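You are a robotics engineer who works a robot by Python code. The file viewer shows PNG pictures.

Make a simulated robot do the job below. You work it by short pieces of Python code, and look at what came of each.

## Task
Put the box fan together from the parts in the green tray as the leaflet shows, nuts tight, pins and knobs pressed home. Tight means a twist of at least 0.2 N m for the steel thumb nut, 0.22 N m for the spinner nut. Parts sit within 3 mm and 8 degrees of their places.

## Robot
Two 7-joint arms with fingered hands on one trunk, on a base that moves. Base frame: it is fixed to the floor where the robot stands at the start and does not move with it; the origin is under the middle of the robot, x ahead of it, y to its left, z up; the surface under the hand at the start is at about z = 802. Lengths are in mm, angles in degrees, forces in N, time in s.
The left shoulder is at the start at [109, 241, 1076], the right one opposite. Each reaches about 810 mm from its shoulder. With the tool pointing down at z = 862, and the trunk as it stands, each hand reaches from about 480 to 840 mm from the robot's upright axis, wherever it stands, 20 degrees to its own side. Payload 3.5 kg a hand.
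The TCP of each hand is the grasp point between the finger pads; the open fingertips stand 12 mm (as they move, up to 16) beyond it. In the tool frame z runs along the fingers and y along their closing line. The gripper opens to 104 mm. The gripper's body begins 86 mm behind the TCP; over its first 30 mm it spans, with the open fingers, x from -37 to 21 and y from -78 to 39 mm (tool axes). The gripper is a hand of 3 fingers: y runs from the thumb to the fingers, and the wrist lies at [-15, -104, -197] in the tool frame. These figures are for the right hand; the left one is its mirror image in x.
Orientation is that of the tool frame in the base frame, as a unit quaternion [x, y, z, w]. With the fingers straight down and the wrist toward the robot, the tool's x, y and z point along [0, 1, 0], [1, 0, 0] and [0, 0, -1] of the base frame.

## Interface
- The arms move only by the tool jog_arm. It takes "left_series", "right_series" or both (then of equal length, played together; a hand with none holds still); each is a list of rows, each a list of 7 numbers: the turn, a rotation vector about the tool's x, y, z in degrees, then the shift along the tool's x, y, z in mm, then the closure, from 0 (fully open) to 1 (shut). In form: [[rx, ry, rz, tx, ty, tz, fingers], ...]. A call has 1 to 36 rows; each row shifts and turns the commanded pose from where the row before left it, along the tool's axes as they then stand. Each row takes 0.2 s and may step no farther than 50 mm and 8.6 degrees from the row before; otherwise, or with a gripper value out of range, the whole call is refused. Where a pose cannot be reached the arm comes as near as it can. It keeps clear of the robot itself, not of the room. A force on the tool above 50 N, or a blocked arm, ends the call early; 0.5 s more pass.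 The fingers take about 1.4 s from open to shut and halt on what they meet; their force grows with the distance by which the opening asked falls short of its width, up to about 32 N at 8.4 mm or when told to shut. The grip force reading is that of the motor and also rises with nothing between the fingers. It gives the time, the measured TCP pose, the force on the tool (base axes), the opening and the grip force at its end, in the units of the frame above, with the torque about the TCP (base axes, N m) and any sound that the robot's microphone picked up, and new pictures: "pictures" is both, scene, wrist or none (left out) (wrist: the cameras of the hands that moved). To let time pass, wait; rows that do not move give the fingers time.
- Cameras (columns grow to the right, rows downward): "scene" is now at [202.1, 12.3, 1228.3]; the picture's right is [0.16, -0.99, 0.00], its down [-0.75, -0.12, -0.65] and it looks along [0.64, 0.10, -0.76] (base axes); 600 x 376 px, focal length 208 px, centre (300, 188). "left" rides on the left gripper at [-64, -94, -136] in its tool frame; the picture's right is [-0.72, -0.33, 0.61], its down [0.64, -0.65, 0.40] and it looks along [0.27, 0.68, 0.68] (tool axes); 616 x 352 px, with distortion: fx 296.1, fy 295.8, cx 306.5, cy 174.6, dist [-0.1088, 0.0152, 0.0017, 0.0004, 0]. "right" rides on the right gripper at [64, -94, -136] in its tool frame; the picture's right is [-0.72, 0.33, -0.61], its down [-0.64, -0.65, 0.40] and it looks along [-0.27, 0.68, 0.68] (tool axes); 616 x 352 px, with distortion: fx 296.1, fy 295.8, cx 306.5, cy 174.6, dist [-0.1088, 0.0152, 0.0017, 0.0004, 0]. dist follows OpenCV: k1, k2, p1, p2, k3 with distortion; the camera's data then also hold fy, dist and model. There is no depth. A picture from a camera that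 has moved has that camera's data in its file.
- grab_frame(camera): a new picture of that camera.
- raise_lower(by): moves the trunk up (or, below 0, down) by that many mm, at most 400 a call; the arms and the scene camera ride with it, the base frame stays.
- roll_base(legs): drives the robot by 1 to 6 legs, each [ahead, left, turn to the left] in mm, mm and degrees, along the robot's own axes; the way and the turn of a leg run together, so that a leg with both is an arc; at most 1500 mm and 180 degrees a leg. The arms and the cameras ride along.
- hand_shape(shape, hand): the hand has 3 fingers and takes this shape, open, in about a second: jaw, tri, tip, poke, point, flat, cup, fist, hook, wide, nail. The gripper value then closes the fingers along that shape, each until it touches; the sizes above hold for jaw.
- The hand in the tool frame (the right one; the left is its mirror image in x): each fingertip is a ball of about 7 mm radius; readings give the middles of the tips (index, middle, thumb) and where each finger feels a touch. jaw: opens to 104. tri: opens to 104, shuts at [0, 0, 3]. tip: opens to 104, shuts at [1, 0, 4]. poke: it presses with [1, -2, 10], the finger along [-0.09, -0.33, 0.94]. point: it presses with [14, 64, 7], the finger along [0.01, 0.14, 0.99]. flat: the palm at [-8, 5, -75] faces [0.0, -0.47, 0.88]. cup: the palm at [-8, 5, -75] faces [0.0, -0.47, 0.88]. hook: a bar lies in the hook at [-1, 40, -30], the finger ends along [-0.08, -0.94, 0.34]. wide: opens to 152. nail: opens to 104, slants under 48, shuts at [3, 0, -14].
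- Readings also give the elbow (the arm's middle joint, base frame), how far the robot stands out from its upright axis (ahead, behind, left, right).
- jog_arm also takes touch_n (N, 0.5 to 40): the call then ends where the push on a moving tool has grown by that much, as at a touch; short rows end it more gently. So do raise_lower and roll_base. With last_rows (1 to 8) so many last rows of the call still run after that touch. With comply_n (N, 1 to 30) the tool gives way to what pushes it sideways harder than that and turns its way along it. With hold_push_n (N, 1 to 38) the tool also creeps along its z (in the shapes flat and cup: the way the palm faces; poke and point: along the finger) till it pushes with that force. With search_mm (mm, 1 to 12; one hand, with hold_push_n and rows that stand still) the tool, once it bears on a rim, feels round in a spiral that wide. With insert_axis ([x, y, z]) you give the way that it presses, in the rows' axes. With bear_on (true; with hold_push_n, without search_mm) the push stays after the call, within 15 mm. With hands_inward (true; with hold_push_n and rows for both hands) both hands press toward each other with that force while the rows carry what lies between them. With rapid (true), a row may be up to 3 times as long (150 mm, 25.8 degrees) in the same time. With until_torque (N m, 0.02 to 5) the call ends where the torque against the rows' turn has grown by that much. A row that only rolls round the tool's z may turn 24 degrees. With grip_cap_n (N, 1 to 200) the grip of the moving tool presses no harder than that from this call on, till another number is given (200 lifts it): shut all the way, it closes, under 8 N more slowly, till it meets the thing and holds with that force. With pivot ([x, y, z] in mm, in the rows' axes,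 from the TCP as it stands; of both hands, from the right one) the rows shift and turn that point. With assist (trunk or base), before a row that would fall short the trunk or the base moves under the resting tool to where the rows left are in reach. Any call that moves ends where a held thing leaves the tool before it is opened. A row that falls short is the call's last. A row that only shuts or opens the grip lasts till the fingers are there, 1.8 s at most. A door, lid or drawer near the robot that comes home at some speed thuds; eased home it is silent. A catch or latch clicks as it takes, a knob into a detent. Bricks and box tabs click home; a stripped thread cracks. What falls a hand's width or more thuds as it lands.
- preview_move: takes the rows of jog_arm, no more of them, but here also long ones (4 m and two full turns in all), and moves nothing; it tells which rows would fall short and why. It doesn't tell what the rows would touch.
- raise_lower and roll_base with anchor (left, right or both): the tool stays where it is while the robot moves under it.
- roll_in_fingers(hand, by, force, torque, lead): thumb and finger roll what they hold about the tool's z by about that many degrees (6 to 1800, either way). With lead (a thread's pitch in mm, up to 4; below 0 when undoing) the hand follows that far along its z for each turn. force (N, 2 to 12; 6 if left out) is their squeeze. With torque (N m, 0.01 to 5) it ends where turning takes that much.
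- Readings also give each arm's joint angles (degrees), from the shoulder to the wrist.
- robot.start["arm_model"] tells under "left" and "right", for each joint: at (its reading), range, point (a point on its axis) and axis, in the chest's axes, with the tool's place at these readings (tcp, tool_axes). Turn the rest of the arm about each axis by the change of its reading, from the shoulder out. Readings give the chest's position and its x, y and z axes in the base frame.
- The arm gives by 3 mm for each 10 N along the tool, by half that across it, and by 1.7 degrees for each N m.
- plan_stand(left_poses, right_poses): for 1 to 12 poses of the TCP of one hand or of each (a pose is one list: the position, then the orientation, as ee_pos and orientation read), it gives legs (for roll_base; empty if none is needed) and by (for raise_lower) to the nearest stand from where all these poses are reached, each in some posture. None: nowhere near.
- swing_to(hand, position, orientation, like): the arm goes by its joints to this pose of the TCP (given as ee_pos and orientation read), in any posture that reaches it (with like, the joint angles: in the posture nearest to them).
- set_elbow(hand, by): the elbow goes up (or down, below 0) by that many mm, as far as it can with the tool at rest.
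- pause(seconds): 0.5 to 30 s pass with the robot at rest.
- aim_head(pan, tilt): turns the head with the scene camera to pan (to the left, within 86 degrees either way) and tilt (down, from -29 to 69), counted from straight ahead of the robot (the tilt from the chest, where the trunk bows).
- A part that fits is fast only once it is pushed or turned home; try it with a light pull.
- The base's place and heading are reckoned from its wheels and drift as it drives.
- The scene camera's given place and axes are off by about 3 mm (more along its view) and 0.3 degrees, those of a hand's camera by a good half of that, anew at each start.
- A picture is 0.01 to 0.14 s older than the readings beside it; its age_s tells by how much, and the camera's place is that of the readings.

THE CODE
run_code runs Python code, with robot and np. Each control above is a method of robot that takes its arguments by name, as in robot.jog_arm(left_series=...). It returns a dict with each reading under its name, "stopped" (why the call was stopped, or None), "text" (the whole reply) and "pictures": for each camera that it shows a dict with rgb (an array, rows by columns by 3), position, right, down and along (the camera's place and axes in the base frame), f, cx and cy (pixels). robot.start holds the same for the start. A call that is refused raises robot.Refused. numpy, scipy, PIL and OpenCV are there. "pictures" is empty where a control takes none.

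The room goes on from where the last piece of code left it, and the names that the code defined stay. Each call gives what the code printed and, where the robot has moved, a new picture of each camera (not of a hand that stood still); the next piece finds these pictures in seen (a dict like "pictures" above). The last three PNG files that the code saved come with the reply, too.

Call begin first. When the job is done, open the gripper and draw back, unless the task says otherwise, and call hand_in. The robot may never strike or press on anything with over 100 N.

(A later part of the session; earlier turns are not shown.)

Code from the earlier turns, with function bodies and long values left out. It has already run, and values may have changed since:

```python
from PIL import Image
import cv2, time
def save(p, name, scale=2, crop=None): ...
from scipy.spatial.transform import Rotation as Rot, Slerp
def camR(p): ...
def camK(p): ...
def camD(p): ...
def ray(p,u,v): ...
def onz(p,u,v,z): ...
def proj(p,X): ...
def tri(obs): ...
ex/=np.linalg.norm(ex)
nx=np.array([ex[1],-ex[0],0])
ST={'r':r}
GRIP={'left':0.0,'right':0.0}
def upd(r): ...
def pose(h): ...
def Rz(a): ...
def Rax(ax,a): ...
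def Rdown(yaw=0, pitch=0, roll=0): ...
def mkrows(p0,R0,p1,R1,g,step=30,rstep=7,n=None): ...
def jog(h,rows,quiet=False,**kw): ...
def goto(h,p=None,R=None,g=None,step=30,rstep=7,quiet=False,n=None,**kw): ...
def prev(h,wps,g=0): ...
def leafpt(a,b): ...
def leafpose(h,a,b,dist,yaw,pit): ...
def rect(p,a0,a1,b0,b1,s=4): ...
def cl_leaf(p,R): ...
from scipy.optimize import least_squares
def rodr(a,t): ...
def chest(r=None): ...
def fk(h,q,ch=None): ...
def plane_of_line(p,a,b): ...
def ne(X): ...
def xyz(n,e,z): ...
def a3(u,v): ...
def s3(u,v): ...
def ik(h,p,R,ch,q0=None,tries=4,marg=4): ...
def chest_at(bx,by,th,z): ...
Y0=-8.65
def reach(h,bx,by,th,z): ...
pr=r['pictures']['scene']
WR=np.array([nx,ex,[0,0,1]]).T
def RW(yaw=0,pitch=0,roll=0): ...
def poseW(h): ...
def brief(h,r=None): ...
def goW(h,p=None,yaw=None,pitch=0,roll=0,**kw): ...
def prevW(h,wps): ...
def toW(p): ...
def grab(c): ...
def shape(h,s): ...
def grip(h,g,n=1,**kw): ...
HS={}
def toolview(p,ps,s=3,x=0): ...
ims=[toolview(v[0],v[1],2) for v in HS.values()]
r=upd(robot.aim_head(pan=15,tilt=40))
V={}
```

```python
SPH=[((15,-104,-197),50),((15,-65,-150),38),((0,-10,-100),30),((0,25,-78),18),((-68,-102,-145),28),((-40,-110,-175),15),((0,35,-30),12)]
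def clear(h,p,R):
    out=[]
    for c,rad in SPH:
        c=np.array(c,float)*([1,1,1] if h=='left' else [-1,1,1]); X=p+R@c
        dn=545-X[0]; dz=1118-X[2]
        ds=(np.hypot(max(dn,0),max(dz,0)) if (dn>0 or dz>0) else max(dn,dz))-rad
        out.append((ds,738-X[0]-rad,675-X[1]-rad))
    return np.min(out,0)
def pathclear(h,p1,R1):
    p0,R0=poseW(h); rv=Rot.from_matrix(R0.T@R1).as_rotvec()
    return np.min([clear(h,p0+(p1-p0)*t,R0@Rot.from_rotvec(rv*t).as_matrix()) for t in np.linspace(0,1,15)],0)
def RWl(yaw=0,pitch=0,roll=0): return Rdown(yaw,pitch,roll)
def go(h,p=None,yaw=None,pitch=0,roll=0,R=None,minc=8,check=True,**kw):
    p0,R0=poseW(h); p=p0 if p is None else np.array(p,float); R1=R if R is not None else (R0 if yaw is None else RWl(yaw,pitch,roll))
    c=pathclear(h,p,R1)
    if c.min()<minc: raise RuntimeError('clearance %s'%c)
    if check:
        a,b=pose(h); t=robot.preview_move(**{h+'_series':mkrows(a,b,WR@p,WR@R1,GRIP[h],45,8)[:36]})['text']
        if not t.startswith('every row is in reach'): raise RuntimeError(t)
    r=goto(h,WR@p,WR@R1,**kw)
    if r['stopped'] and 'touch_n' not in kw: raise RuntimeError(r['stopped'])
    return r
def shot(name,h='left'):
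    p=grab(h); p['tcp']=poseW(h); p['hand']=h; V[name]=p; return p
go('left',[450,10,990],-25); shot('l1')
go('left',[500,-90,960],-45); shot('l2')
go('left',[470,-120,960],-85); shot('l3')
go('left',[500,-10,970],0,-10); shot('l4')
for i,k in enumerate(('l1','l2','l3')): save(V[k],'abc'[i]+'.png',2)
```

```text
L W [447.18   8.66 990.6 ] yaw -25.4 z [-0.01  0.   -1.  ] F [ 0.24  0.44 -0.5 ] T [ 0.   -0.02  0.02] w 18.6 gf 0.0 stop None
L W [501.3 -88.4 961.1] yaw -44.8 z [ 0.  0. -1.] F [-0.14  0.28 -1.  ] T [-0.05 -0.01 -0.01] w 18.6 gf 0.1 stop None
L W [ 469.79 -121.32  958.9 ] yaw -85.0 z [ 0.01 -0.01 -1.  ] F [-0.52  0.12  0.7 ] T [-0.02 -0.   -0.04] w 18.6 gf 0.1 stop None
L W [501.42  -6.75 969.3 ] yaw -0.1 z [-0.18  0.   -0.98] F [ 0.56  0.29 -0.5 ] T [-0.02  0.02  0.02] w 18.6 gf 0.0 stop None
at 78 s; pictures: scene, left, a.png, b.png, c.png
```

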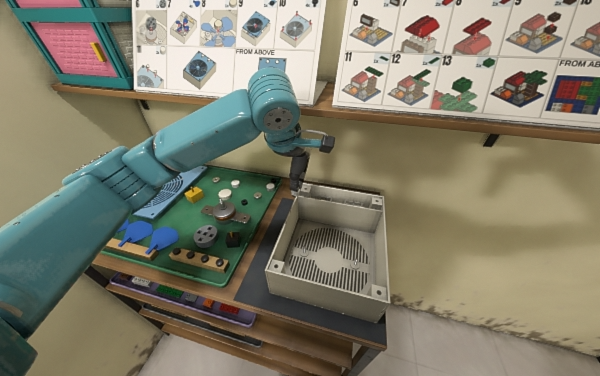

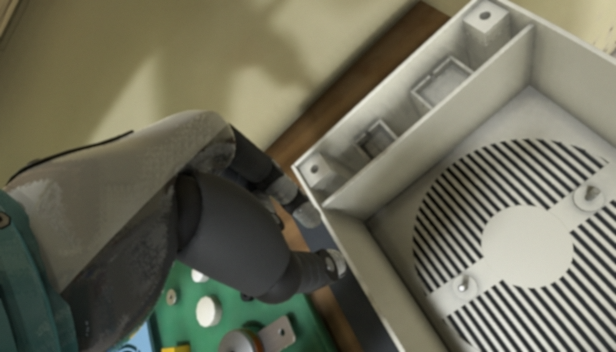

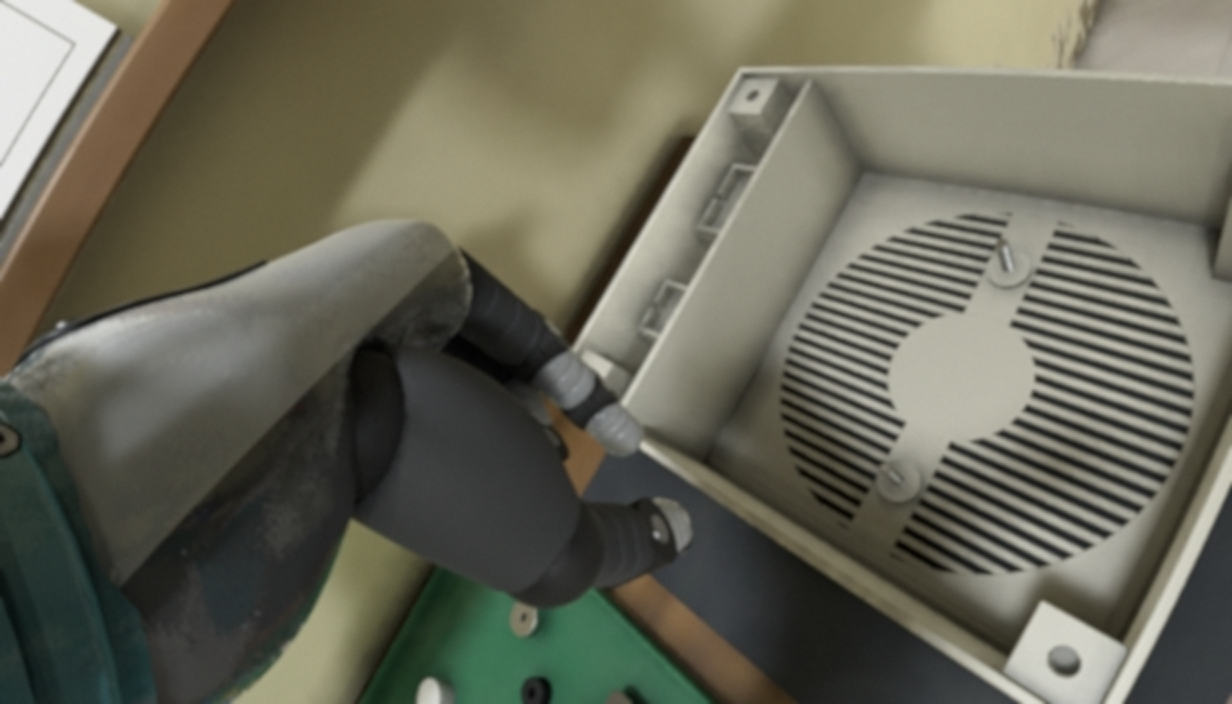

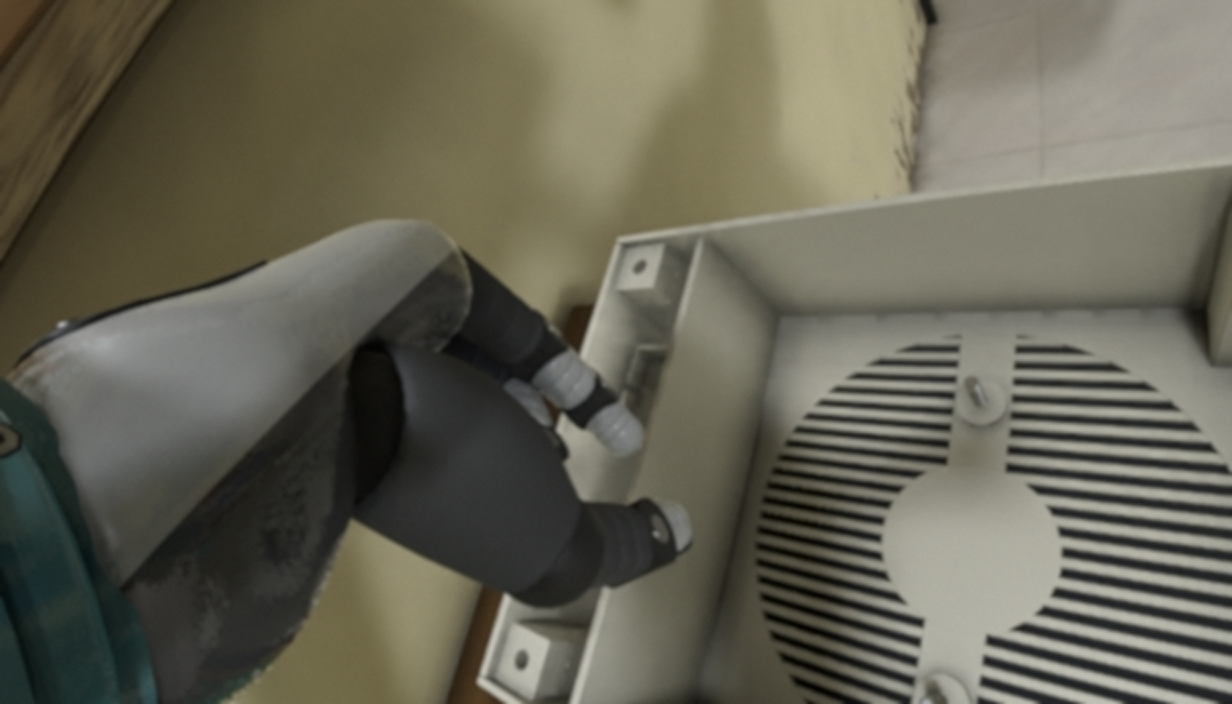

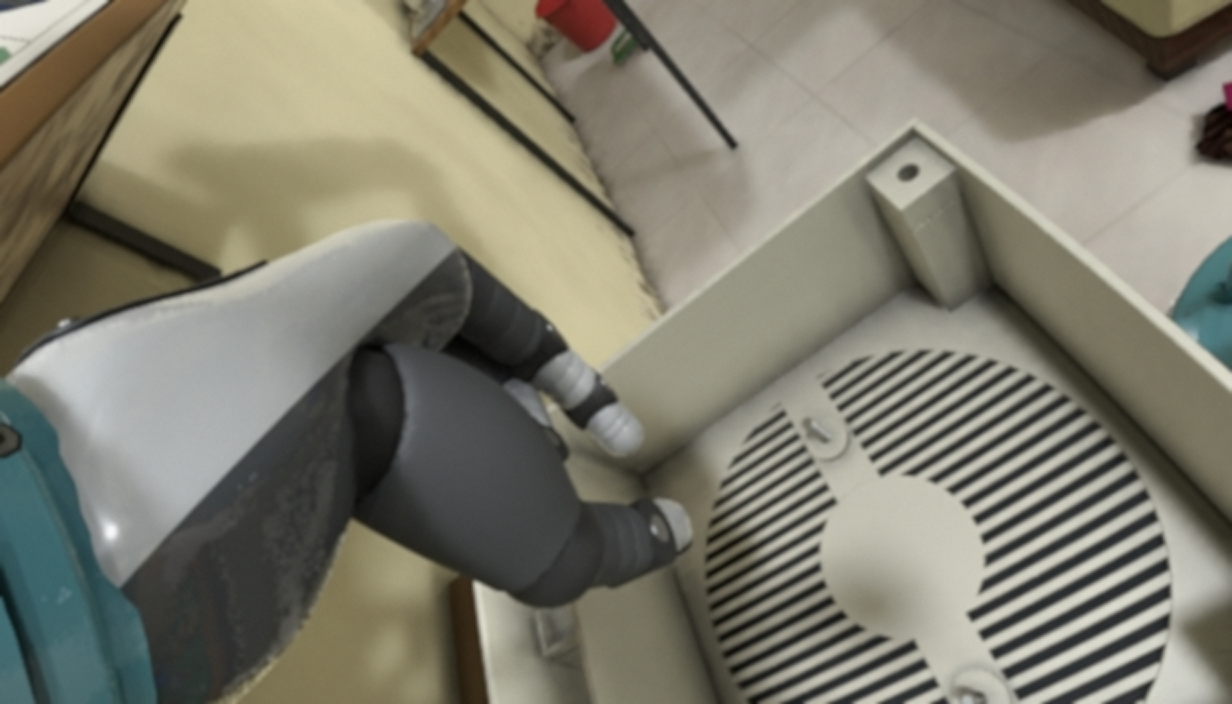

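```python
def settle(t=0.5): return upd(robot.pause(seconds=t))
def gs(h,p=None,yaw=None,pitch=0,roll=0,quiet=False,**kw):
    go(h,p,yaw,pitch,roll,quiet=True,**kw); r=settle()
    if not quiet: brief(h)
    return r
settle(); brief('left'); print(repr(V['l4']['position'].tolist()),V['l4']['right'].tolist(), seen['left']['right'].tolist())
gs('left',[440,130,990],-80); shot('l5')
gs('left',[500,290,960],-60); shot('l6')
gs('left',[530,300,950],10,5); shot('l7')
gs('left',[480,290,950],25,-12); shot('l8')
for i,k in enumerate(('l5','l6','l7')): save(V[k],'abc'[i]+'.png',2)
```

```text
L W [501.15  -7.   969.6 ] yaw -0.2 z [-0.18 -0.   -0.98] F [-0.33  0.15 -0.5 ] T [-0.02  0.02 -0.01] w 18.6 gf 0.0 stop None
    left_mean force: [0.19, 0.08, -0.61]
[432.16867438765615, -69.4850118947677, 1120.2] [-0.43197148957956294, -0.7189557094775822, -0.5445] [-0.5352, -0.6458, -0.5445]
L W [439.46 129.27 991.7 ] yaw -80.0 z [-0.  0. -1.] F [-0.4  -0.67  0.  ] T [0.   0.   0.05] w 18.6 gf 0.0 stop None
    left_mean force: [0.14, -0.23, 0.07]
L W [502.09 289.32 960.6 ] yaw -60.3 z [ 0.  0. -1.] F [ 0.11 -0.08  0.2 ] T [ 0.02  0.   -0.03] w 18.6 gf 0.0 stop None
    left_mean force: [0.06, -0.13, 0.55]
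L W [528.66 299.53 949.8 ] yaw 10.1 z [ 0.08  0.01 -1.  ] F [-0.65  0.31 -1.1 ] T [-0.05  0.01  0.  ] w 18.6 gf 0.0 stop None
    left_mean force: [0.04, -0.04, -0.01]
L W [478.63 289.99 948.  ] yaw 24.8 z [-0.19 -0.09 -0.98] F [ 0.24 -0.27 -0.2 ] T [-0.03 -0.03  0.  ] w 18.6 gf 0.2 stop None
    left_mean force: [0.65, 0.06, 0.13]
at 89 s; pictures: scene, left, a.png, b.png, c.png
```

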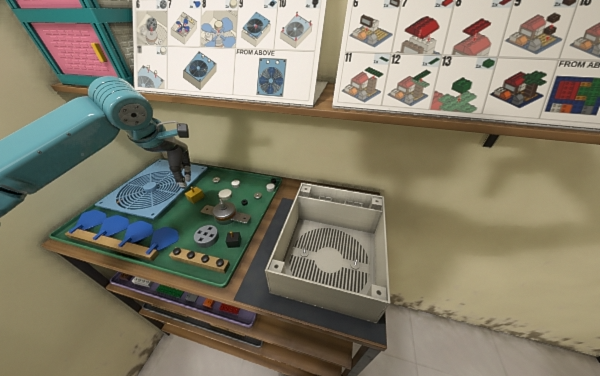

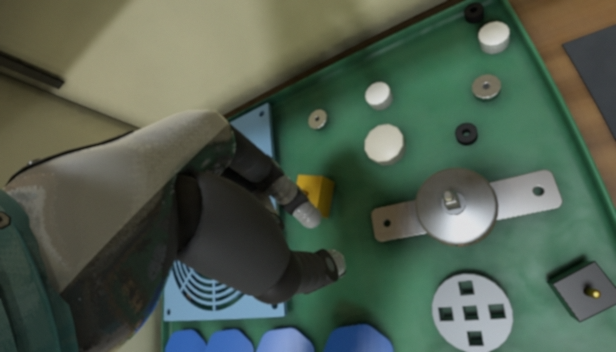

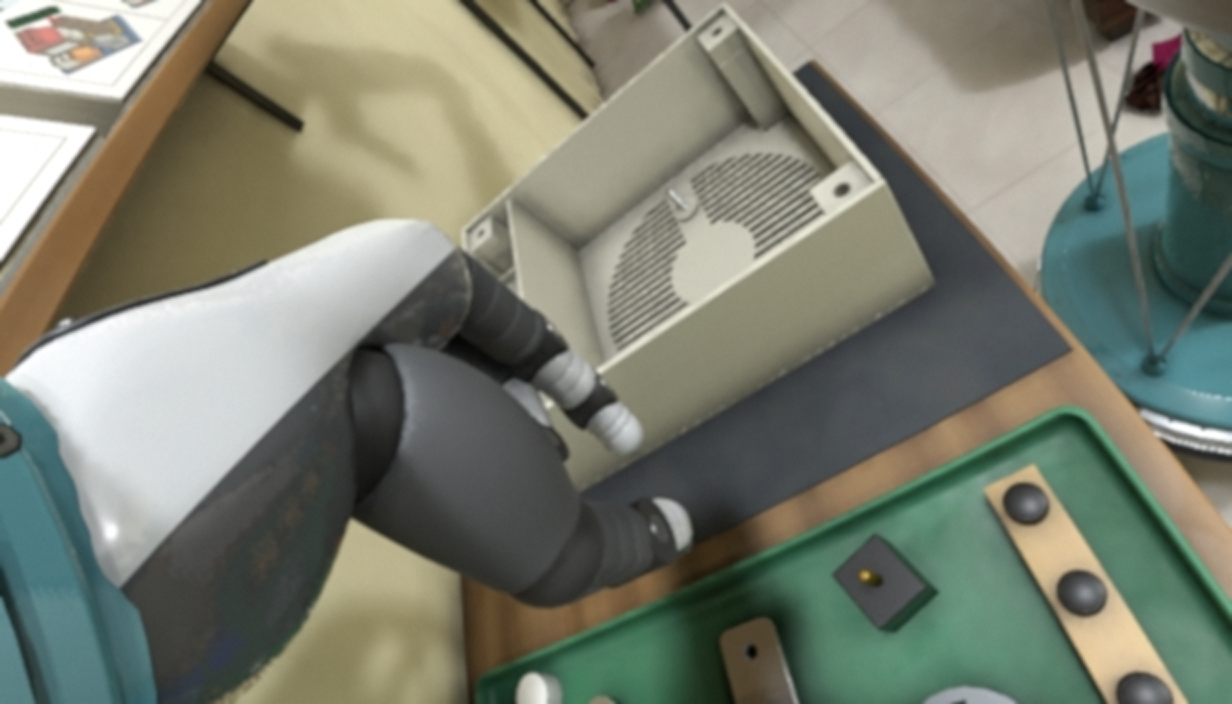

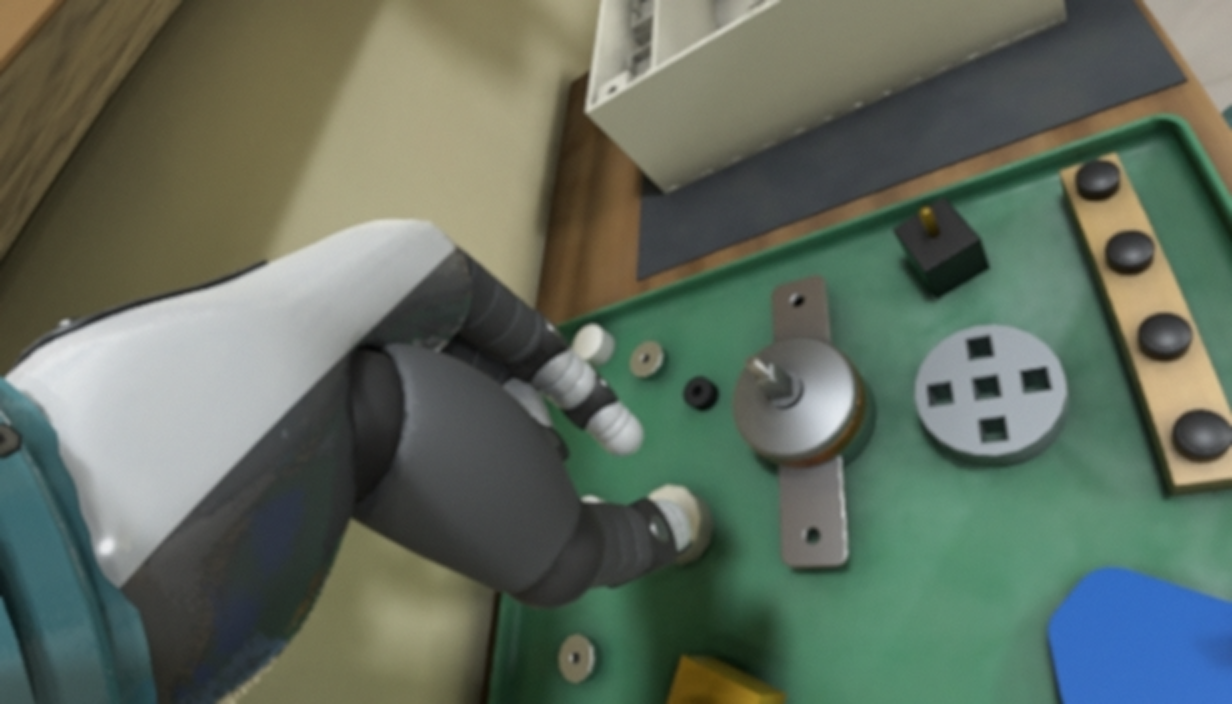

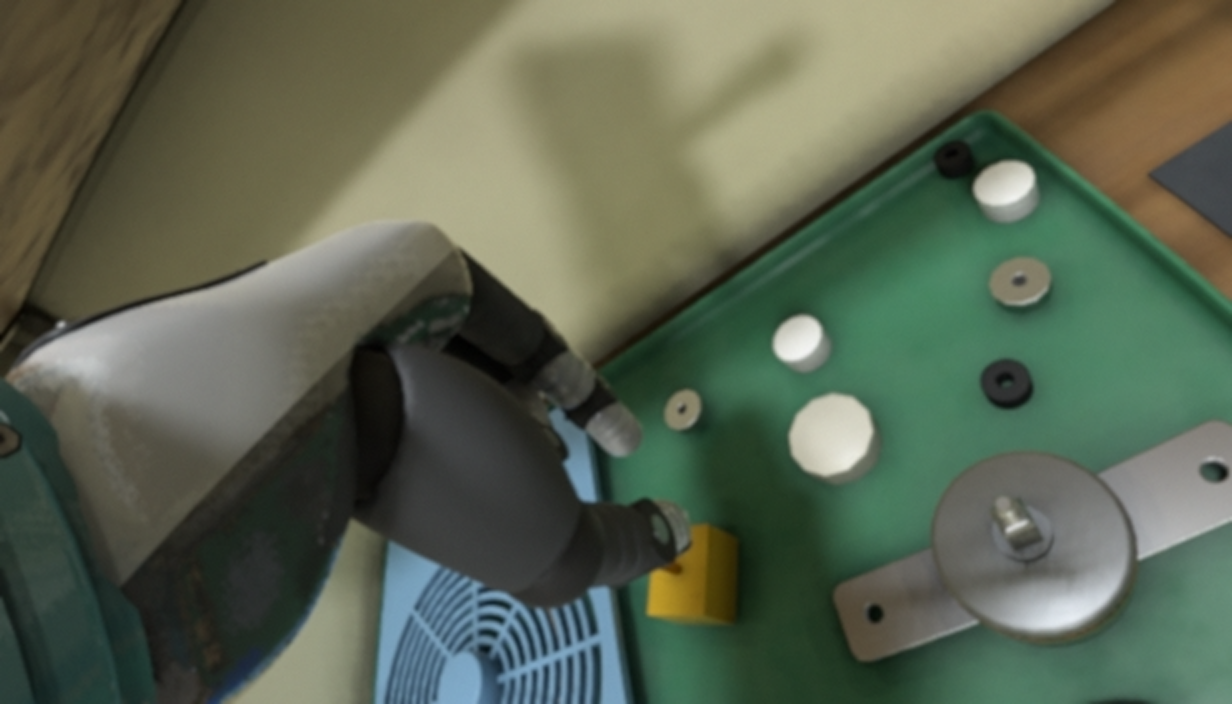

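```python
def blob(p,u,v,rad=5,dark=True):
    g=p['rgb'].astype(float).mean(2); 
    for it in range(4):
        u0,v0=int(round(u)),int(round(v)); R=int(rad)+2
        ys,xs=np.mgrid[max(0,v0-R):min(g.shape[0],v0+R+1),max(0,u0-R):min(g.shape[1],u0+R+1)]
        w=g[ys,xs]*(1 if dark else -1); d=np.hypot(xs-u,ys-v); m=d<=rad
        bg=np.median(w[(d>rad-1)&(d<=rad+1)]); mn=w[m].min(); k=np.clip((bg-w)/(bg-mn)-0.25,0,0.35)*m
        u,v=(k*xs).sum()/k.sum(),(k*ys).sum()/k.sum()
    return u,v
def h2(u,v): return (u+.5)/2-.5,(v+.5)/2-.5
OB=[]
def ob(view,name,uv,rad=None,two=True):
    u,v=h2(*uv) if two else uv
    if rad: 
        u1,v1=blob(V[view],u,v,rad)
        if np.hypot(u1-u,v1-v)>2: print('big shift',view,name,u,v,u1,v1)
        else: u,v=u1,v1
    OB.append((view,name,u,v))
ob('l0','hFL',(463,208),5,False);ob('l0','hFR',(523,59),5,False);ob('l0','hBL',(311,161),4,False);ob('l0','hBR',(364,60),3,False)
ob('l1','hBR',(752,95),5);ob('l1','hFL',(1064,660),11)
ob('l2','hBR',(639,267),5.5);ob('l2','hBL',(521,660),7)
ob('l3','hFR',(908,172),8)
ob('l4','hBR',(485,15),7,False);ob('l4','hBL',(315,169),5,False);ob('l4','mR',(282,333),4,False);ob('l4','nut2',(171,297),2.5,False)
ob('l1','nut1',(524,618),4)
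ob('l5','hFR',(716,32),4.5);ob('l5','hFL',(840,189),7);ob('l5','hBR',(481,233),3.5);ob('l5','mR',(752,652),6)
ob('l6','mR',(797,299),6);ob('l6','mL',(812,535),7);ob('l6','nut1',(647,359),4);ob('l6','nut2',(576,658),4.5);ob('l6','hub',(986,387),10);ob('l6','hubA',(939,392),10);ob('l6','hubB',(980,347),10);ob('l6','hubC',(1036,380),11);ob('l6','hubD',(993,429),11);ob('l6','hBL',(612,89),3.5);ob('l6','ring1',(699,392))
ob('l7','mR',(1213,469),9);ob('l7','mL',(874,613),7);ob('l7','nut1',(1019,279),5.5);ob('l7','nut2',(682,409),4);ob('l7','ring1',(1006,379));ob('l7','ring2',(954,153))
for k,uv,rad in(('mR',(538,191),8),('mL',(387,223),6),('nut1',(486,86),4.5),('nut2',(317,118),3),('hub',(471,312),10),('hubA',(466,287),10),('hubB',(497,311),11),('hubC',(475,338),11),('hubD',(446,314),10),('ring1',(467,131),None),('ring2',(474,10),None)): ob('l8',k,uv,rad,False)
CAL={'left':np.zeros(6),'right':np.zeros(6)}
def corr(p,x):
    q=dict(p); R=camR(p); U,_,Vt=np.linalg.svd(R); R=U@Vt
    R2=R@Rot.from_rotvec(np.radians(x[3:6])).as_matrix(); q['position']=np.array(p['position'])+R@x[:3]; q['right'],q['down'],q['along']=R2.T; return q
def BA(OB,fixcal=False):
    names=sorted({o[1] for o in OB if sum(b[1]==o[1] for b in OB)>1}); O=[o for o in OB if o[1] in names]; views=sorted({o[0] for o in O})
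    X0=np.array([tri([(V[o[0]],o[2],o[3]) for o in O if o[1]==n])[0] for n in names])
    def res(x):
        cal={'left':x[:6],'right':x[6:12]}; dv=x[12:12+6*len(views)].reshape(-1,6); X=x[12+6*len(views):].reshape(-1,3); out=[]
        for i,v in enumerate(views):
            q=corr(V[v],cal[V[v].get('hand','left' if v[0]=='l' else 'right')]+dv[i]); oo=[o for o in O if o[0]==v]
            out.append(((proj(q,X[[names.index(o[1]) for o in oo]])-np.array([o[2:] for o in oo]))/0.35).ravel())
        return np.concatenate(out+[x[:12]/np.tile([1.8,1.8,2.5,.2,.2,.2],2),(dv/[.25,.25,.25,.05,.05,.05]).ravel()])
    s=least_squares(res,np.r_[np.zeros(12+6*len(views)),X0.ravel()],loss='soft_l1'); x=s.x
    rr=res(x)[:2*len(O)]*0.35; print('rms px',np.sqrt((rr**2).mean()),'max',np.abs(rr).max(),'cal',x[:12]); sd=np.sqrt(np.diag(np.linalg.inv(s.jac.T@s.jac))); print('sd',sd[:12])
    print('dv',np.abs(x[12:12+6*len(views)].reshape(-1,6)).max(0))
    return x[:6],x[6:12],dict(zip(names,x[12+6*len(views):].reshape(-1,3)))
cl,cr,PT=BA(OB)
for k,v in PT.items(): print(k,v)
```

```text
big shift l1 hFL 531.75 329.75 531.8534166584062 331.7810644222364
rms px 0.24125080188680276 max 1.1145145483635588 cal [ 0.07 -3.67 -0.97 -0.16 -0.16  0.21  0.    0.    0.    0.    0.    0.  ]
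sd [1.13 0.91 1.16 0.11 0.12 0.1  1.8  1.8  2.5  0.2  0.2  0.2 ]
dv [1.   0.34 0.59 0.06 0.11 0.05]
hBL [587.43  -6.77 899.04]
hBR [ 586.87 -201.98  900.3 ]
hFL [341.08  -7.01 899.18]
hFR [ 341.52 -202.19  900.9 ]
hub [416.27 228.75 828.66]
hubA [435.34 227.67 828.67]
hubB [415.33 209.61 828.26]
hubC [397.29 229.58 828.26]
hubD [417.25 247.67 828.53]
mL [501.12 283.27 823.13]
mR [498.97 155.24 822.37]
nut1 [606.1  162.55 819.4 ]
nut2 [644.93 343.79 819.03]
ring1 [571.18 191.42 811.66]
ring2 [690.92 144.15 826.2 ]
at 89 s; pictures: none, as the robot has not moved
```

```python
CAL['left']=cl
def C(k):
    p=V[k] if isinstance(k,str) else k
    return corr(p,CAL[p['hand']]) if 'hand' in p else p
for k in V:
    if k[0] in 'lr' and 'hand' not in V[k]: V[k]['hand']={'l':'left','r':'right'}[k[0]]
def top(k,n,e,z,half=25,s=8,gridn=10,marks=(),gain=1.0,hw=None):
    p=C(k); hw=hw or half; E,N=np.meshgrid(e+hw-np.arange(int(2*hw*s))/s,n+half-np.arange(int(2*half*s))/s)
    uv=proj(p,np.stack([N,E,N*0+z],-1).reshape(-1,3)).reshape(*N.shape,2).astype(np.float32)
    im=cv2.remap(p['rgb'],uv[...,0],uv[...,1],cv2.INTER_CUBIC); 
    if gain!=1: im=(255*(im/255.)**(1/gain)).astype(np.uint8)
    f=lambda nn,ee:(int(round((e+hw-ee)*s)),int(round((n+half-nn)*s)))
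    if gridn:
        for nn in np.arange(np.ceil((n-half)/gridn)*gridn,n+half,gridn):
            cv2.putText(im,'%d'%nn,(0,f(nn,0)[1]+4),0,0.38,(255,255,0),1)
            for ee in np.arange(np.ceil((e-hw)/gridn)*gridn,e+hw,gridn): cv2.drawMarker(im,f(nn,ee),(255,255,0),0,5,1)
        for ee in np.arange(np.ceil((e-hw)/gridn)*gridn,e+hw,gridn): cv2.putText(im,'%d'%ee,(f(0,ee)[0]-12,10),0,0.38,(255,255,0),1)
    for m in marks:
        if len(m)>2: cv2.circle(im,tuple(int(round(16*t)) for t in((e+hw-m[1])*s,(n+half-m[0])*s)),int(m[2]*s*16),(255,0,0),1,cv2.LINE_AA,4)
        cv2.drawMarker(im,f(m[0],m[1]),(255,0,0),0,9,1)
    if isinstance(k,str): cv2.putText(im,k+' z%.0f'%z,(30,im.shape[0]-5),0,0.45,(0,255,255),1)
    return im
def sheet(ims,name='a.png',cols=4):
    h=max(i.shape[0] for i in ims);w=max(i.shape[1] for i in ims); ims=[np.pad(i,((0,h-i.shape[0]+2),(0,w-i.shape[1]+2),(0,0))) for i in ims]
    cols=min(cols,len(ims))
    while len(ims)%cols: ims.append(ims[0]*0)
    Image.fromarray(np.vstack([np.hstack(ims[i:i+cols]) for i in range(0,len(ims),cols)])).save(name)
def T(*obs):
    X,e=tri([(C(k),u,v) for k,u,v in obs]); print(X,e); return X
print('stud R base/top, L')
T(('l1',*h2(1010,268)),('l2',*h2(980,399)),('l3',*h2(826,437)),('l4',590,196))
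T(('l1',*h2(1001,243)),('l2',*h2(971,381)),('l3',*h2(808,423)),('l5',*h2(672,191)))
T(('l1',*h2(899,480)),('l4',465,287))
T(('l1',*h2(961,376)),('l2',*h2(972,551)),('l3',*h2(903,556)),('l4',527,247))
sheet([top(k,439,-104.5,808,40,4,20,hw=85,marks=[(439,-104.5,32)]) for k in('l1','l2','l3','l4')],'a.png',2)
sheet([top(k,*c,25,7) for c in((571,191,818),(691,144,818),(606,162,819),(645,344,819)) for k in('l6','l7','l8') ],'b.png',3)
```

```text
stud R base/top, L
[ 440.85 -173.06  805.35] [0.2, 0.1, 0.9, 0.8]
[ 439.53 -170.95  834.1 ] [1.4, 0.4, 0.1, 1.9]
[439.86 -40.58 811.91] [0.8, 0.8]
[ 437.7  -104.17  807.37] [1.1, 1.0, 0.6, 0.9]
at 89 s; pictures: a.png, b.png
```

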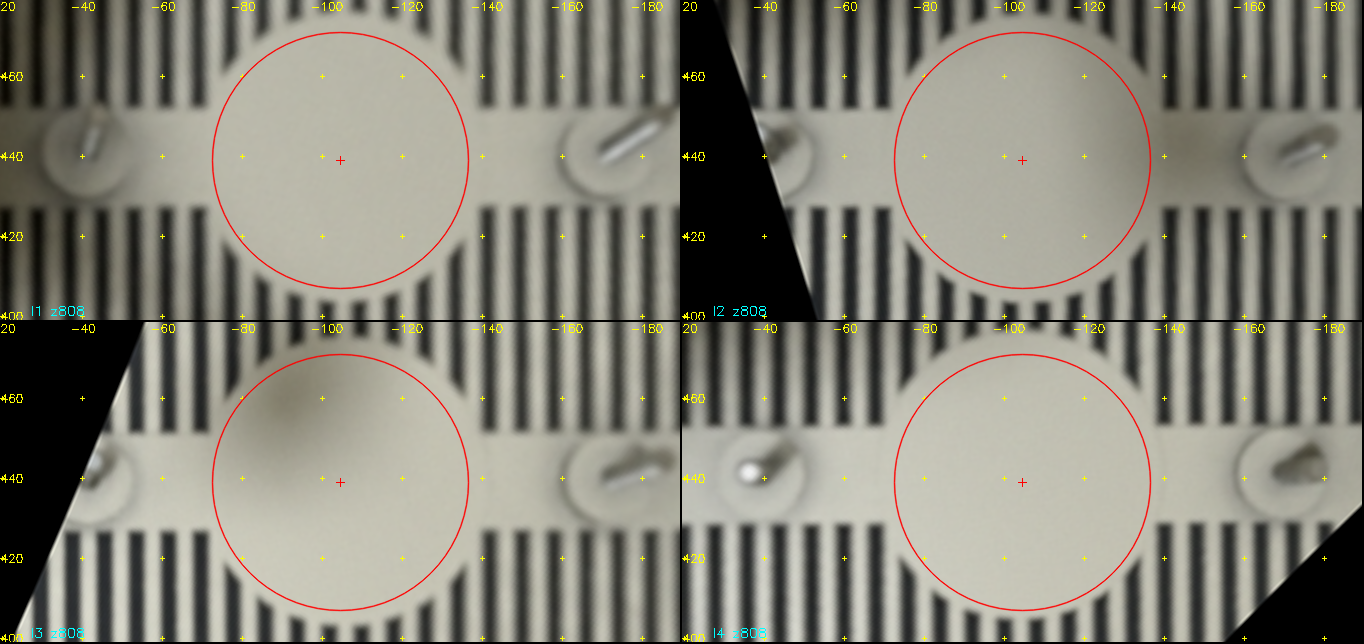

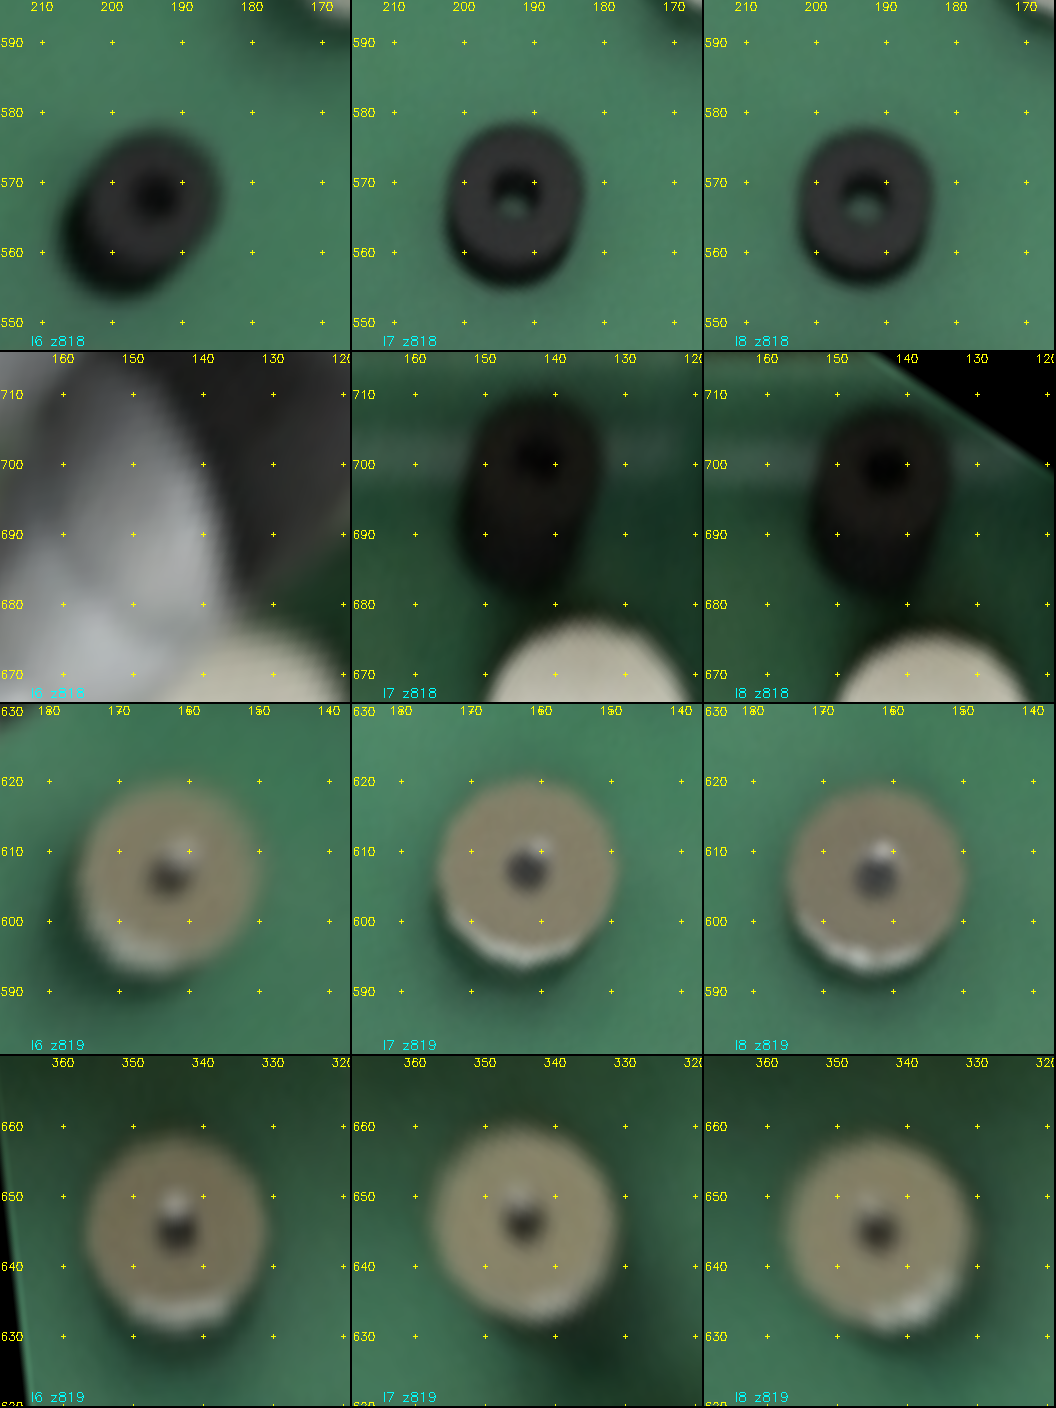

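```python
def tips(h='left'):
    p,R=poseW(h); return p+np.array(ST['r'][h+'_fingertips'])@R.T
def gval(w): return float(np.clip(1-(w+1.5)/106,0,1))
def zoom(k,X,half=45,s=6,pts=(),circ=(),tp=None,gain=1):
    p=C(k); u,v=proj(p,X)[0]; M=np.array([[s,0,-(u-half)*s],[0,s,-(v-half)*s]],float)
    im=cv2.warpAffine(p['rgb'],M,(int(2*half*s),)*2,flags=cv2.INTER_CUBIC); f=lambda uv:((uv-[u-half,v-half])*s)
    if gain!=1: im=(255*(im/255.)**(1/gain)).astype(np.uint8)
    for P in pts: cv2.drawMarker(im,tuple(int(round(t)) for t in f(proj(p,P)[0])),(255,0,0),0,9,1)
    for c in circ:
        a=np.linspace(0,2*np.pi,40); P=np.array(c[:3])+c[3]*np.stack([np.cos(a),np.sin(a),0*a],1); cv2.polylines(im,[np.round(f(proj(p,P))*16).astype(np.int32)],True,(255,255,0),1,cv2.LINE_AA,4)
    if tp is not None:
        for P in tp:
            rr=7*p['f']/np.linalg.norm(P-p['position'])*s; cv2.circle(im,tuple(int(round(t)) for t in f(proj(p,P)[0])),int(rr),(0,255,255),1,cv2.LINE_AA)
    return im
gs('left',[480,260,950],-60,quiet=True)
gs('left',[569,205,930],-60,g=gval(34)); shot('l9')
gs('left',[569,192.5,850],-60); shot('l10'); print(ST['r']['left_fingertips'])
sheet([zoom('l10',[569,192.5,830],70,5,circ=[(569,192.5,817,9.7),(569,192.5,806,9.7)],tp=tips()[[0,2]]), top('l9',685,150,818,55,6),top('l10',569,192.5,817,25,8)],'a.png')
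```

```text
Traceback (most recent call last):
  File "code23", line 17, in <module>
    gs('left',[569,205,930],-60,g=gval(34)); shot('l9')
    ~~^^^^^^^^^^^^^^^^^^^^^^^^^^^^^^^^^^^^^
  File "code20", line 4, in gs
    go(h,p,yaw,pitch,roll,quiet=True,**kw); r=settle()
    ~~^^^^^^^^^^^^^^^^^^^^^^^^^^^^^^^^^^^^
  File "code19", line 18, in go
    if c.min()<minc: raise RuntimeError('clearance %s'%c)
                     ^^^^^^^^^^^^^^^^^^^^^^^^^^^^^^^^^^^^
RuntimeError: clearance [-34.99 138.5  265.27]
at 93 s; pictures: scene, left
```

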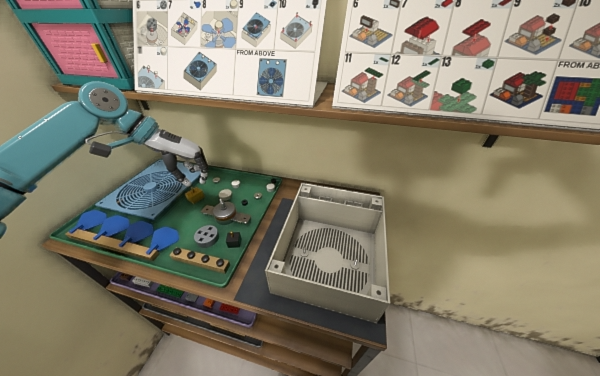

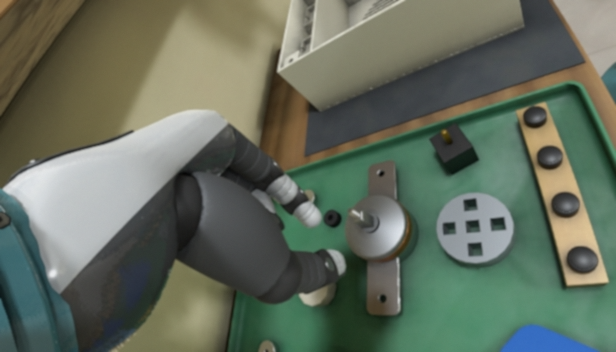

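```python
def sd_box(X,lo,hi):
    d=np.maximum(np.array(lo)-X,X-np.array(hi)); return np.linalg.norm(np.maximum(d,0),axis=-1)+np.minimum(d.max(-1),0)
def sd_cyl(X,n,e,r,z1):
    d=np.stack([np.hypot(X[...,0]-n,X[...,1]-e)-r,X[...,2]-z1],-1); return np.linalg.norm(np.maximum(d,0),axis=-1)+np.minimum(d.max(-1),0)
OBS={'shelf':('b',(545,-900,1118),(800,900,1500)),'wall':('b',(738,-900,0),(900,900,2000)),'lwall':('b',(-500,675,0),(900,900,2000)),
'hL':('b',(324,6,800),(604,10.5,905)),'hR':('b',(324,-219.5,800),(604,-215,905)),'hF':('b',(324,-219,800),(328,10,905)),'hB':('b',(600,-219,800),(604.5,10,905)),'hP':('b',(551,-219,800),(556,10,901)),
'bossFL':('b',(325,-22,800),(356,10,901)),'bossFR':('b',(325,-219,800),(356,-187,901)),
'motor':('c',500,219,34,866),'shaft':('c',500,219,7,895),'black':('c',424,152,24,858),'yellow':('c',543,352,28,860),'hub':('c',416,229,32,829),
'spin':('c',584,272,22,826),'knob1':('c',661,137,15,825),'knob2':('c',649,267,15,825),'nut1':('c',606,162.5,13,820),'nut2':('c',645,344,13,820),'pins':('b',(340,135,800),(370,290,832)),
'blades':('b',(320,290,800),(425,630,850)),'grille':('b',(425,415,800),(705,645,835))}
def handsph(h,w=None,shape_=None):
    r=ST['r']; w=r[h+'_grip_width'] if w is None else w; s=shape_ or r[h+'_shape']; k=w/2+8
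    S=[(*c,rad) for c,rad in SPH[:6]]
    def cap(a,b,r0,r1,n=4): 
        for t in np.linspace(0,1,n): S.append((*(np.array(a)*(1-t)+np.array(b)*t),r0*(1-t)+r1*t))
    xs=[0] if s in('tip','poke') else [-6,11]
    for x in xs:
        cap((x,k,4),(x,k+7,-4),7.5,7.5,2); cap((x,k+7,-4),(x-2,.6*k+22,-27),7.5,9,3); cap((x-2,.6*k+22,-27),(x-3,28,-75),9,11)
    if len(xs)==1: cap((9,-4,-47),(9,3,-33),7.5,8,2); cap((9,3,-33),(10,25,-34),8,9,3)
    cap((0,-k,3),(0,-k-13,-11),8,9,3); cap((0,-k-13,-11),(0,-.5*k-29,-50),9,12); cap((0,-.5*k-29,-50),(0,-35,-88),12,16,3); cap((0,-10,-100),(5,-50,-115),28,26,3)
    S=np.array(S,float)
    if h=='right': S[:,0]*=-1
    return S
def clear2(h,p,R,S):
    X=p+S[:,:3]@R.T; return {k:float(((sd_box(X,*o[1:]) if o[0]=='b' else sd_cyl(X,*o[1:]))-S[:,3]).min()) for k,o in OBS.items()}
def pathclear2(h,p1,R1,w=None,p0=None,R0=None):
    if p0 is None: p0,R0=poseW(h)
    rv=Rot.from_matrix(R0.T@R1).as_rotvec(); S=handsph(h,w); N=int(max(3,np.linalg.norm(p1-p0)/6,np.degrees(np.linalg.norm(rv))/3)); out={}
    for t in np.linspace(0,1,N)[1:]:
        for k,v in clear2(h,p0+(p1-p0)*t,R0@Rot.from_rotvec(rv*t).as_matrix(),S).items(): out[k]=min(out.get(k,1e9),v)
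    return out
def near(c,lim=20): return {k:round(v,1) for k,v in sorted(c.items(),key=lambda t:t[1]) if v<lim}
def cpose(h,p,yaw,pitch=0,roll=0,w=None,s=None,lim=20): return near(clear2(h,np.array(p,float),RWl(yaw,pitch,roll),handsph(h,w,s)),lim)
def go(h,p=None,yaw=None,pitch=0,roll=0,R=None,minc=4,check=True,ignore=(),**kw):
    p0,R0=poseW(h); p=p0 if p is None else np.array(p,float); R1=R if R is not None else (R0 if yaw is None else RWl(yaw,pitch,roll))
    w=None if kw.get('g') is None else max((1-kw['g'])*106-1.5,ST['r'][h+'_grip_width'])
    c={k:v for k,v in pathclear2(h,p,R1,w).items() if k not in ignore}
    if min(c.values())<minc: raise RuntimeError('clearance %s'%near(c))
    if check:
        a,b=pose(h); t=robot.preview_move(**{h+'_series':mkrows(a,b,WR@p,WR@R1,GRIP[h],45,8)[:36]})['text']
        if not t.startswith('every row is in reach'): raise RuntimeError(t)
    r=goto(h,WR@p,WR@R1,**kw)
    if r['stopped'] and 'touch_n' not in kw: raise RuntimeError(r['stopped'])
    return r
def brief(h,r=None):
    r=r or ST['r']; p,R=WR.T@np.array(r[h+'_ee_pos']),WR.T@Rot.from_quat(r[h+'_orientation']).as_matrix(); mf=r.get(h+'_mean force')
    print(h[0].upper(),np.round(p,1),'yaw %.1f'%np.degrees(np.arctan2(R[1,1],R[0,1])),'z',np.round(R[:2,2],2),*(('Fm',np.round(WR.T@np.array(mf),1)) if mf is not None else ('F',np.round(WR.T@np.array(r[h+'_contact_force']),1))),'T',WR.T@np.array(r[h+'_wrist_torque']),'w',r[h+'_grip_width'],'gf',r[h+'_grip_force'],*(('STOP',r['stopped']) if r['stopped'] else ()))
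    extra=[l for l in r['text'].split('\n') if not any(l.startswith(k) for k in ('time_s','left_ee','left_ori','left_cont','left_wrist','left_grip','left_shape','left_fingertips','left_joint a','left_elbow','right_ee','right_ori','right_cont','right_wrist','right_grip','right_shape','right_fingertips','right_joint a','right_elbow','trunk travel','robot x','stands out','chest ','head pan','left joints allow','right joints allow','left_mean','right_mean'))]
    if extra: print('   ',' | '.join(extra))
gs('left',[495,300,945],-60,quiet=True)
gs('left',[510,300,862],-60,quiet=True)
gs('left',[566,270,858],-60,g=gval(34)); shot('l9')
gs('left',[569,192.5,845],-60); shot('l10'); print(ST['r']['left_fingertips'],ST['r']['left_elbow'])
sheet([zoom('l10',[569,192.5,830],70,5,circ=[(569,192.5,817,9.7),(569,192.5,806,9.7)],tp=tips()[[0,2]]), top('l9',569,192.5,817,25,8),top('l10',569,192.5,817,25,8)],'a.png')
```

```text
L [563.9 270.3 856.4] yaw -60.0 z [-0. -0.] Fm [-0.2 -0.1 -0.2] T [-0.02 -0.   -0.05] w 32.1 gf 0.0
L [570.8 192.9 848.4] yaw -59.9 z [-0. -0.] Fm [-0.2  0.3 -0. ] T [-0.04  0.01  0.  ] w 32.1 gf 0.1
[[0.4, 24.3, 4.1], [9.1, -3.7, -46.6], [-0.2, -25.1, 1.9]] [300.2, 268.9, 1017.2]
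at 99 s; pictures: scene, left
```

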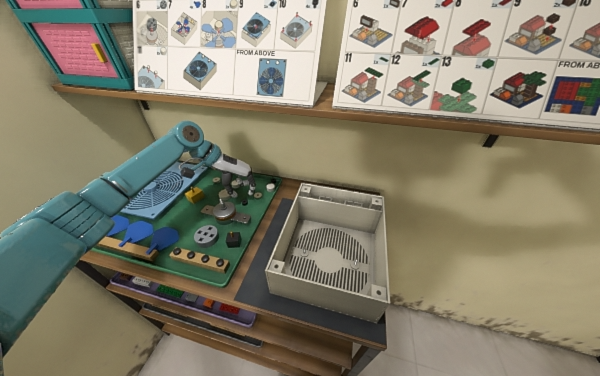

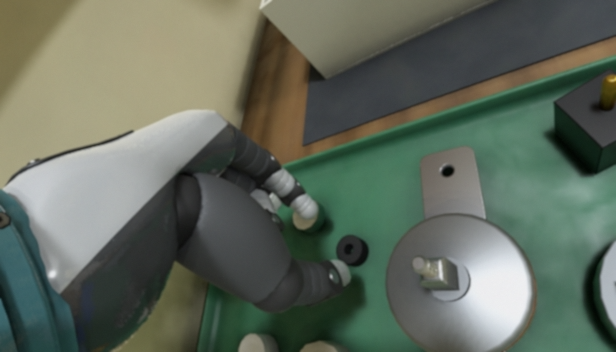

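View /workdir/runs/start0/a.png

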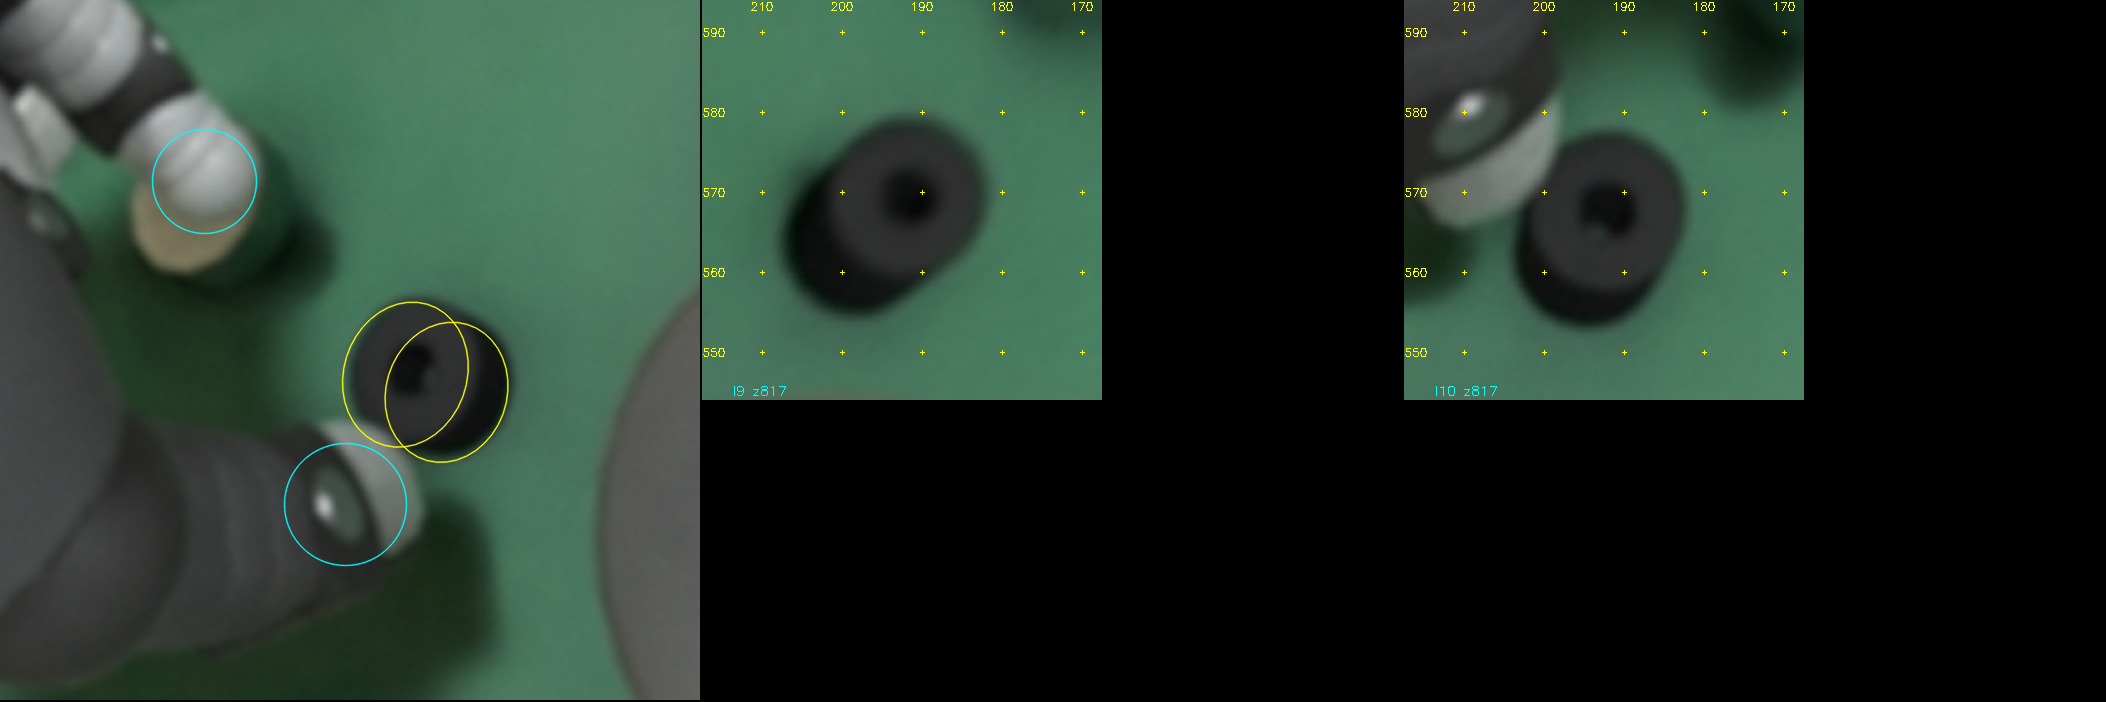

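```python
def relrows(h,d,n=1,g=None,rot=(0,0,0)):
    p,R=poseW(h); t=R.T@np.array(d,float)/n
    return [[*[float(a)/n for a in rot],*map(float,t),GRIP[h] if g is None else g] for i in range(n)]
def rel(h,d,n=None,g=None,still=0,**kw):
    n=n or max(1,int(np.ceil(np.linalg.norm(d)/8))); rows=relrows(h,d,n,g); rows+= [[0,0,0,0,0,0,rows[-1][6]]]*still
    return jog(h,rows,**kw)
def fine(h,p,yaw=None,R=None,tol=0.45,it=4,quiet=False,pitch=0,roll=0):
    R1=R if R is not None else (poseW(h)[1] if yaw is None else RWl(yaw,pitch,roll)); p=np.array(p,float)
    for i in range(it):
        p0,R0=poseW(h); a=np.degrees(Rot.from_matrix(R0.T@R1).magnitude())
        if np.linalg.norm(p-p0)<tol and a<0.4: break
        assert np.linalg.norm(p-p0)<15 and a<10
        rows=mkrows(p0,R0,p,R1,GRIP[h],5,3)+[[0,0,0,0,0,0,GRIP[h]]]*2; jog(h,rows,quiet=True)
    if not quiet: brief(h)
def touch(h,dz=15,n=2.0,step=1.0,**kw):
    N=min(36,int(np.ceil(dz/step))); return jog(h,relrows(h,[0,0,-dz],N),touch_n=n,**kw)
gs('left',[568,192.3,830],-60,quiet=True); fine('left',[568,192.3,828],-60)
shot('l11')
r=touch('left',14,2.0,0.7); settle(); brief('left'); print(tips()); shot('l12')
sheet([zoom(k,[568,192.3,818],55,5,circ=[(568,192.3,818,9.7),(568,192.3,806,9.7)]) for k in('l11','l12')],'a.png')
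```

```text
Traceback (most recent call last):
  File "code25", line 18, in <module>
    gs('left',[568,192.3,830],-60,quiet=True); fine('left',[568,192.3,828],-60)
    ~~^^^^^^^^^^^^^^^^^^^^^^^^^^^^^^^^^^^^^^^
  File "code20", line 4, in gs
    go(h,p,yaw,pitch,roll,quiet=True,**kw); r=settle()
    ~~^^^^^^^^^^^^^^^^^^^^^^^^^^^^^^^^^^^^
  File "code24", line 39, in go
    if min(c.values())<minc: raise RuntimeError('clearance %s'%near(c))
                             ^^^^^^^^^^^^^^^^^^^^^^^^^^^^^^^^^^^^^^^^^^
RuntimeError: clearance {'motor': 3.8, 'nut1': 8.2}
at 99 s; pictures: none, as the robot has not moved
```

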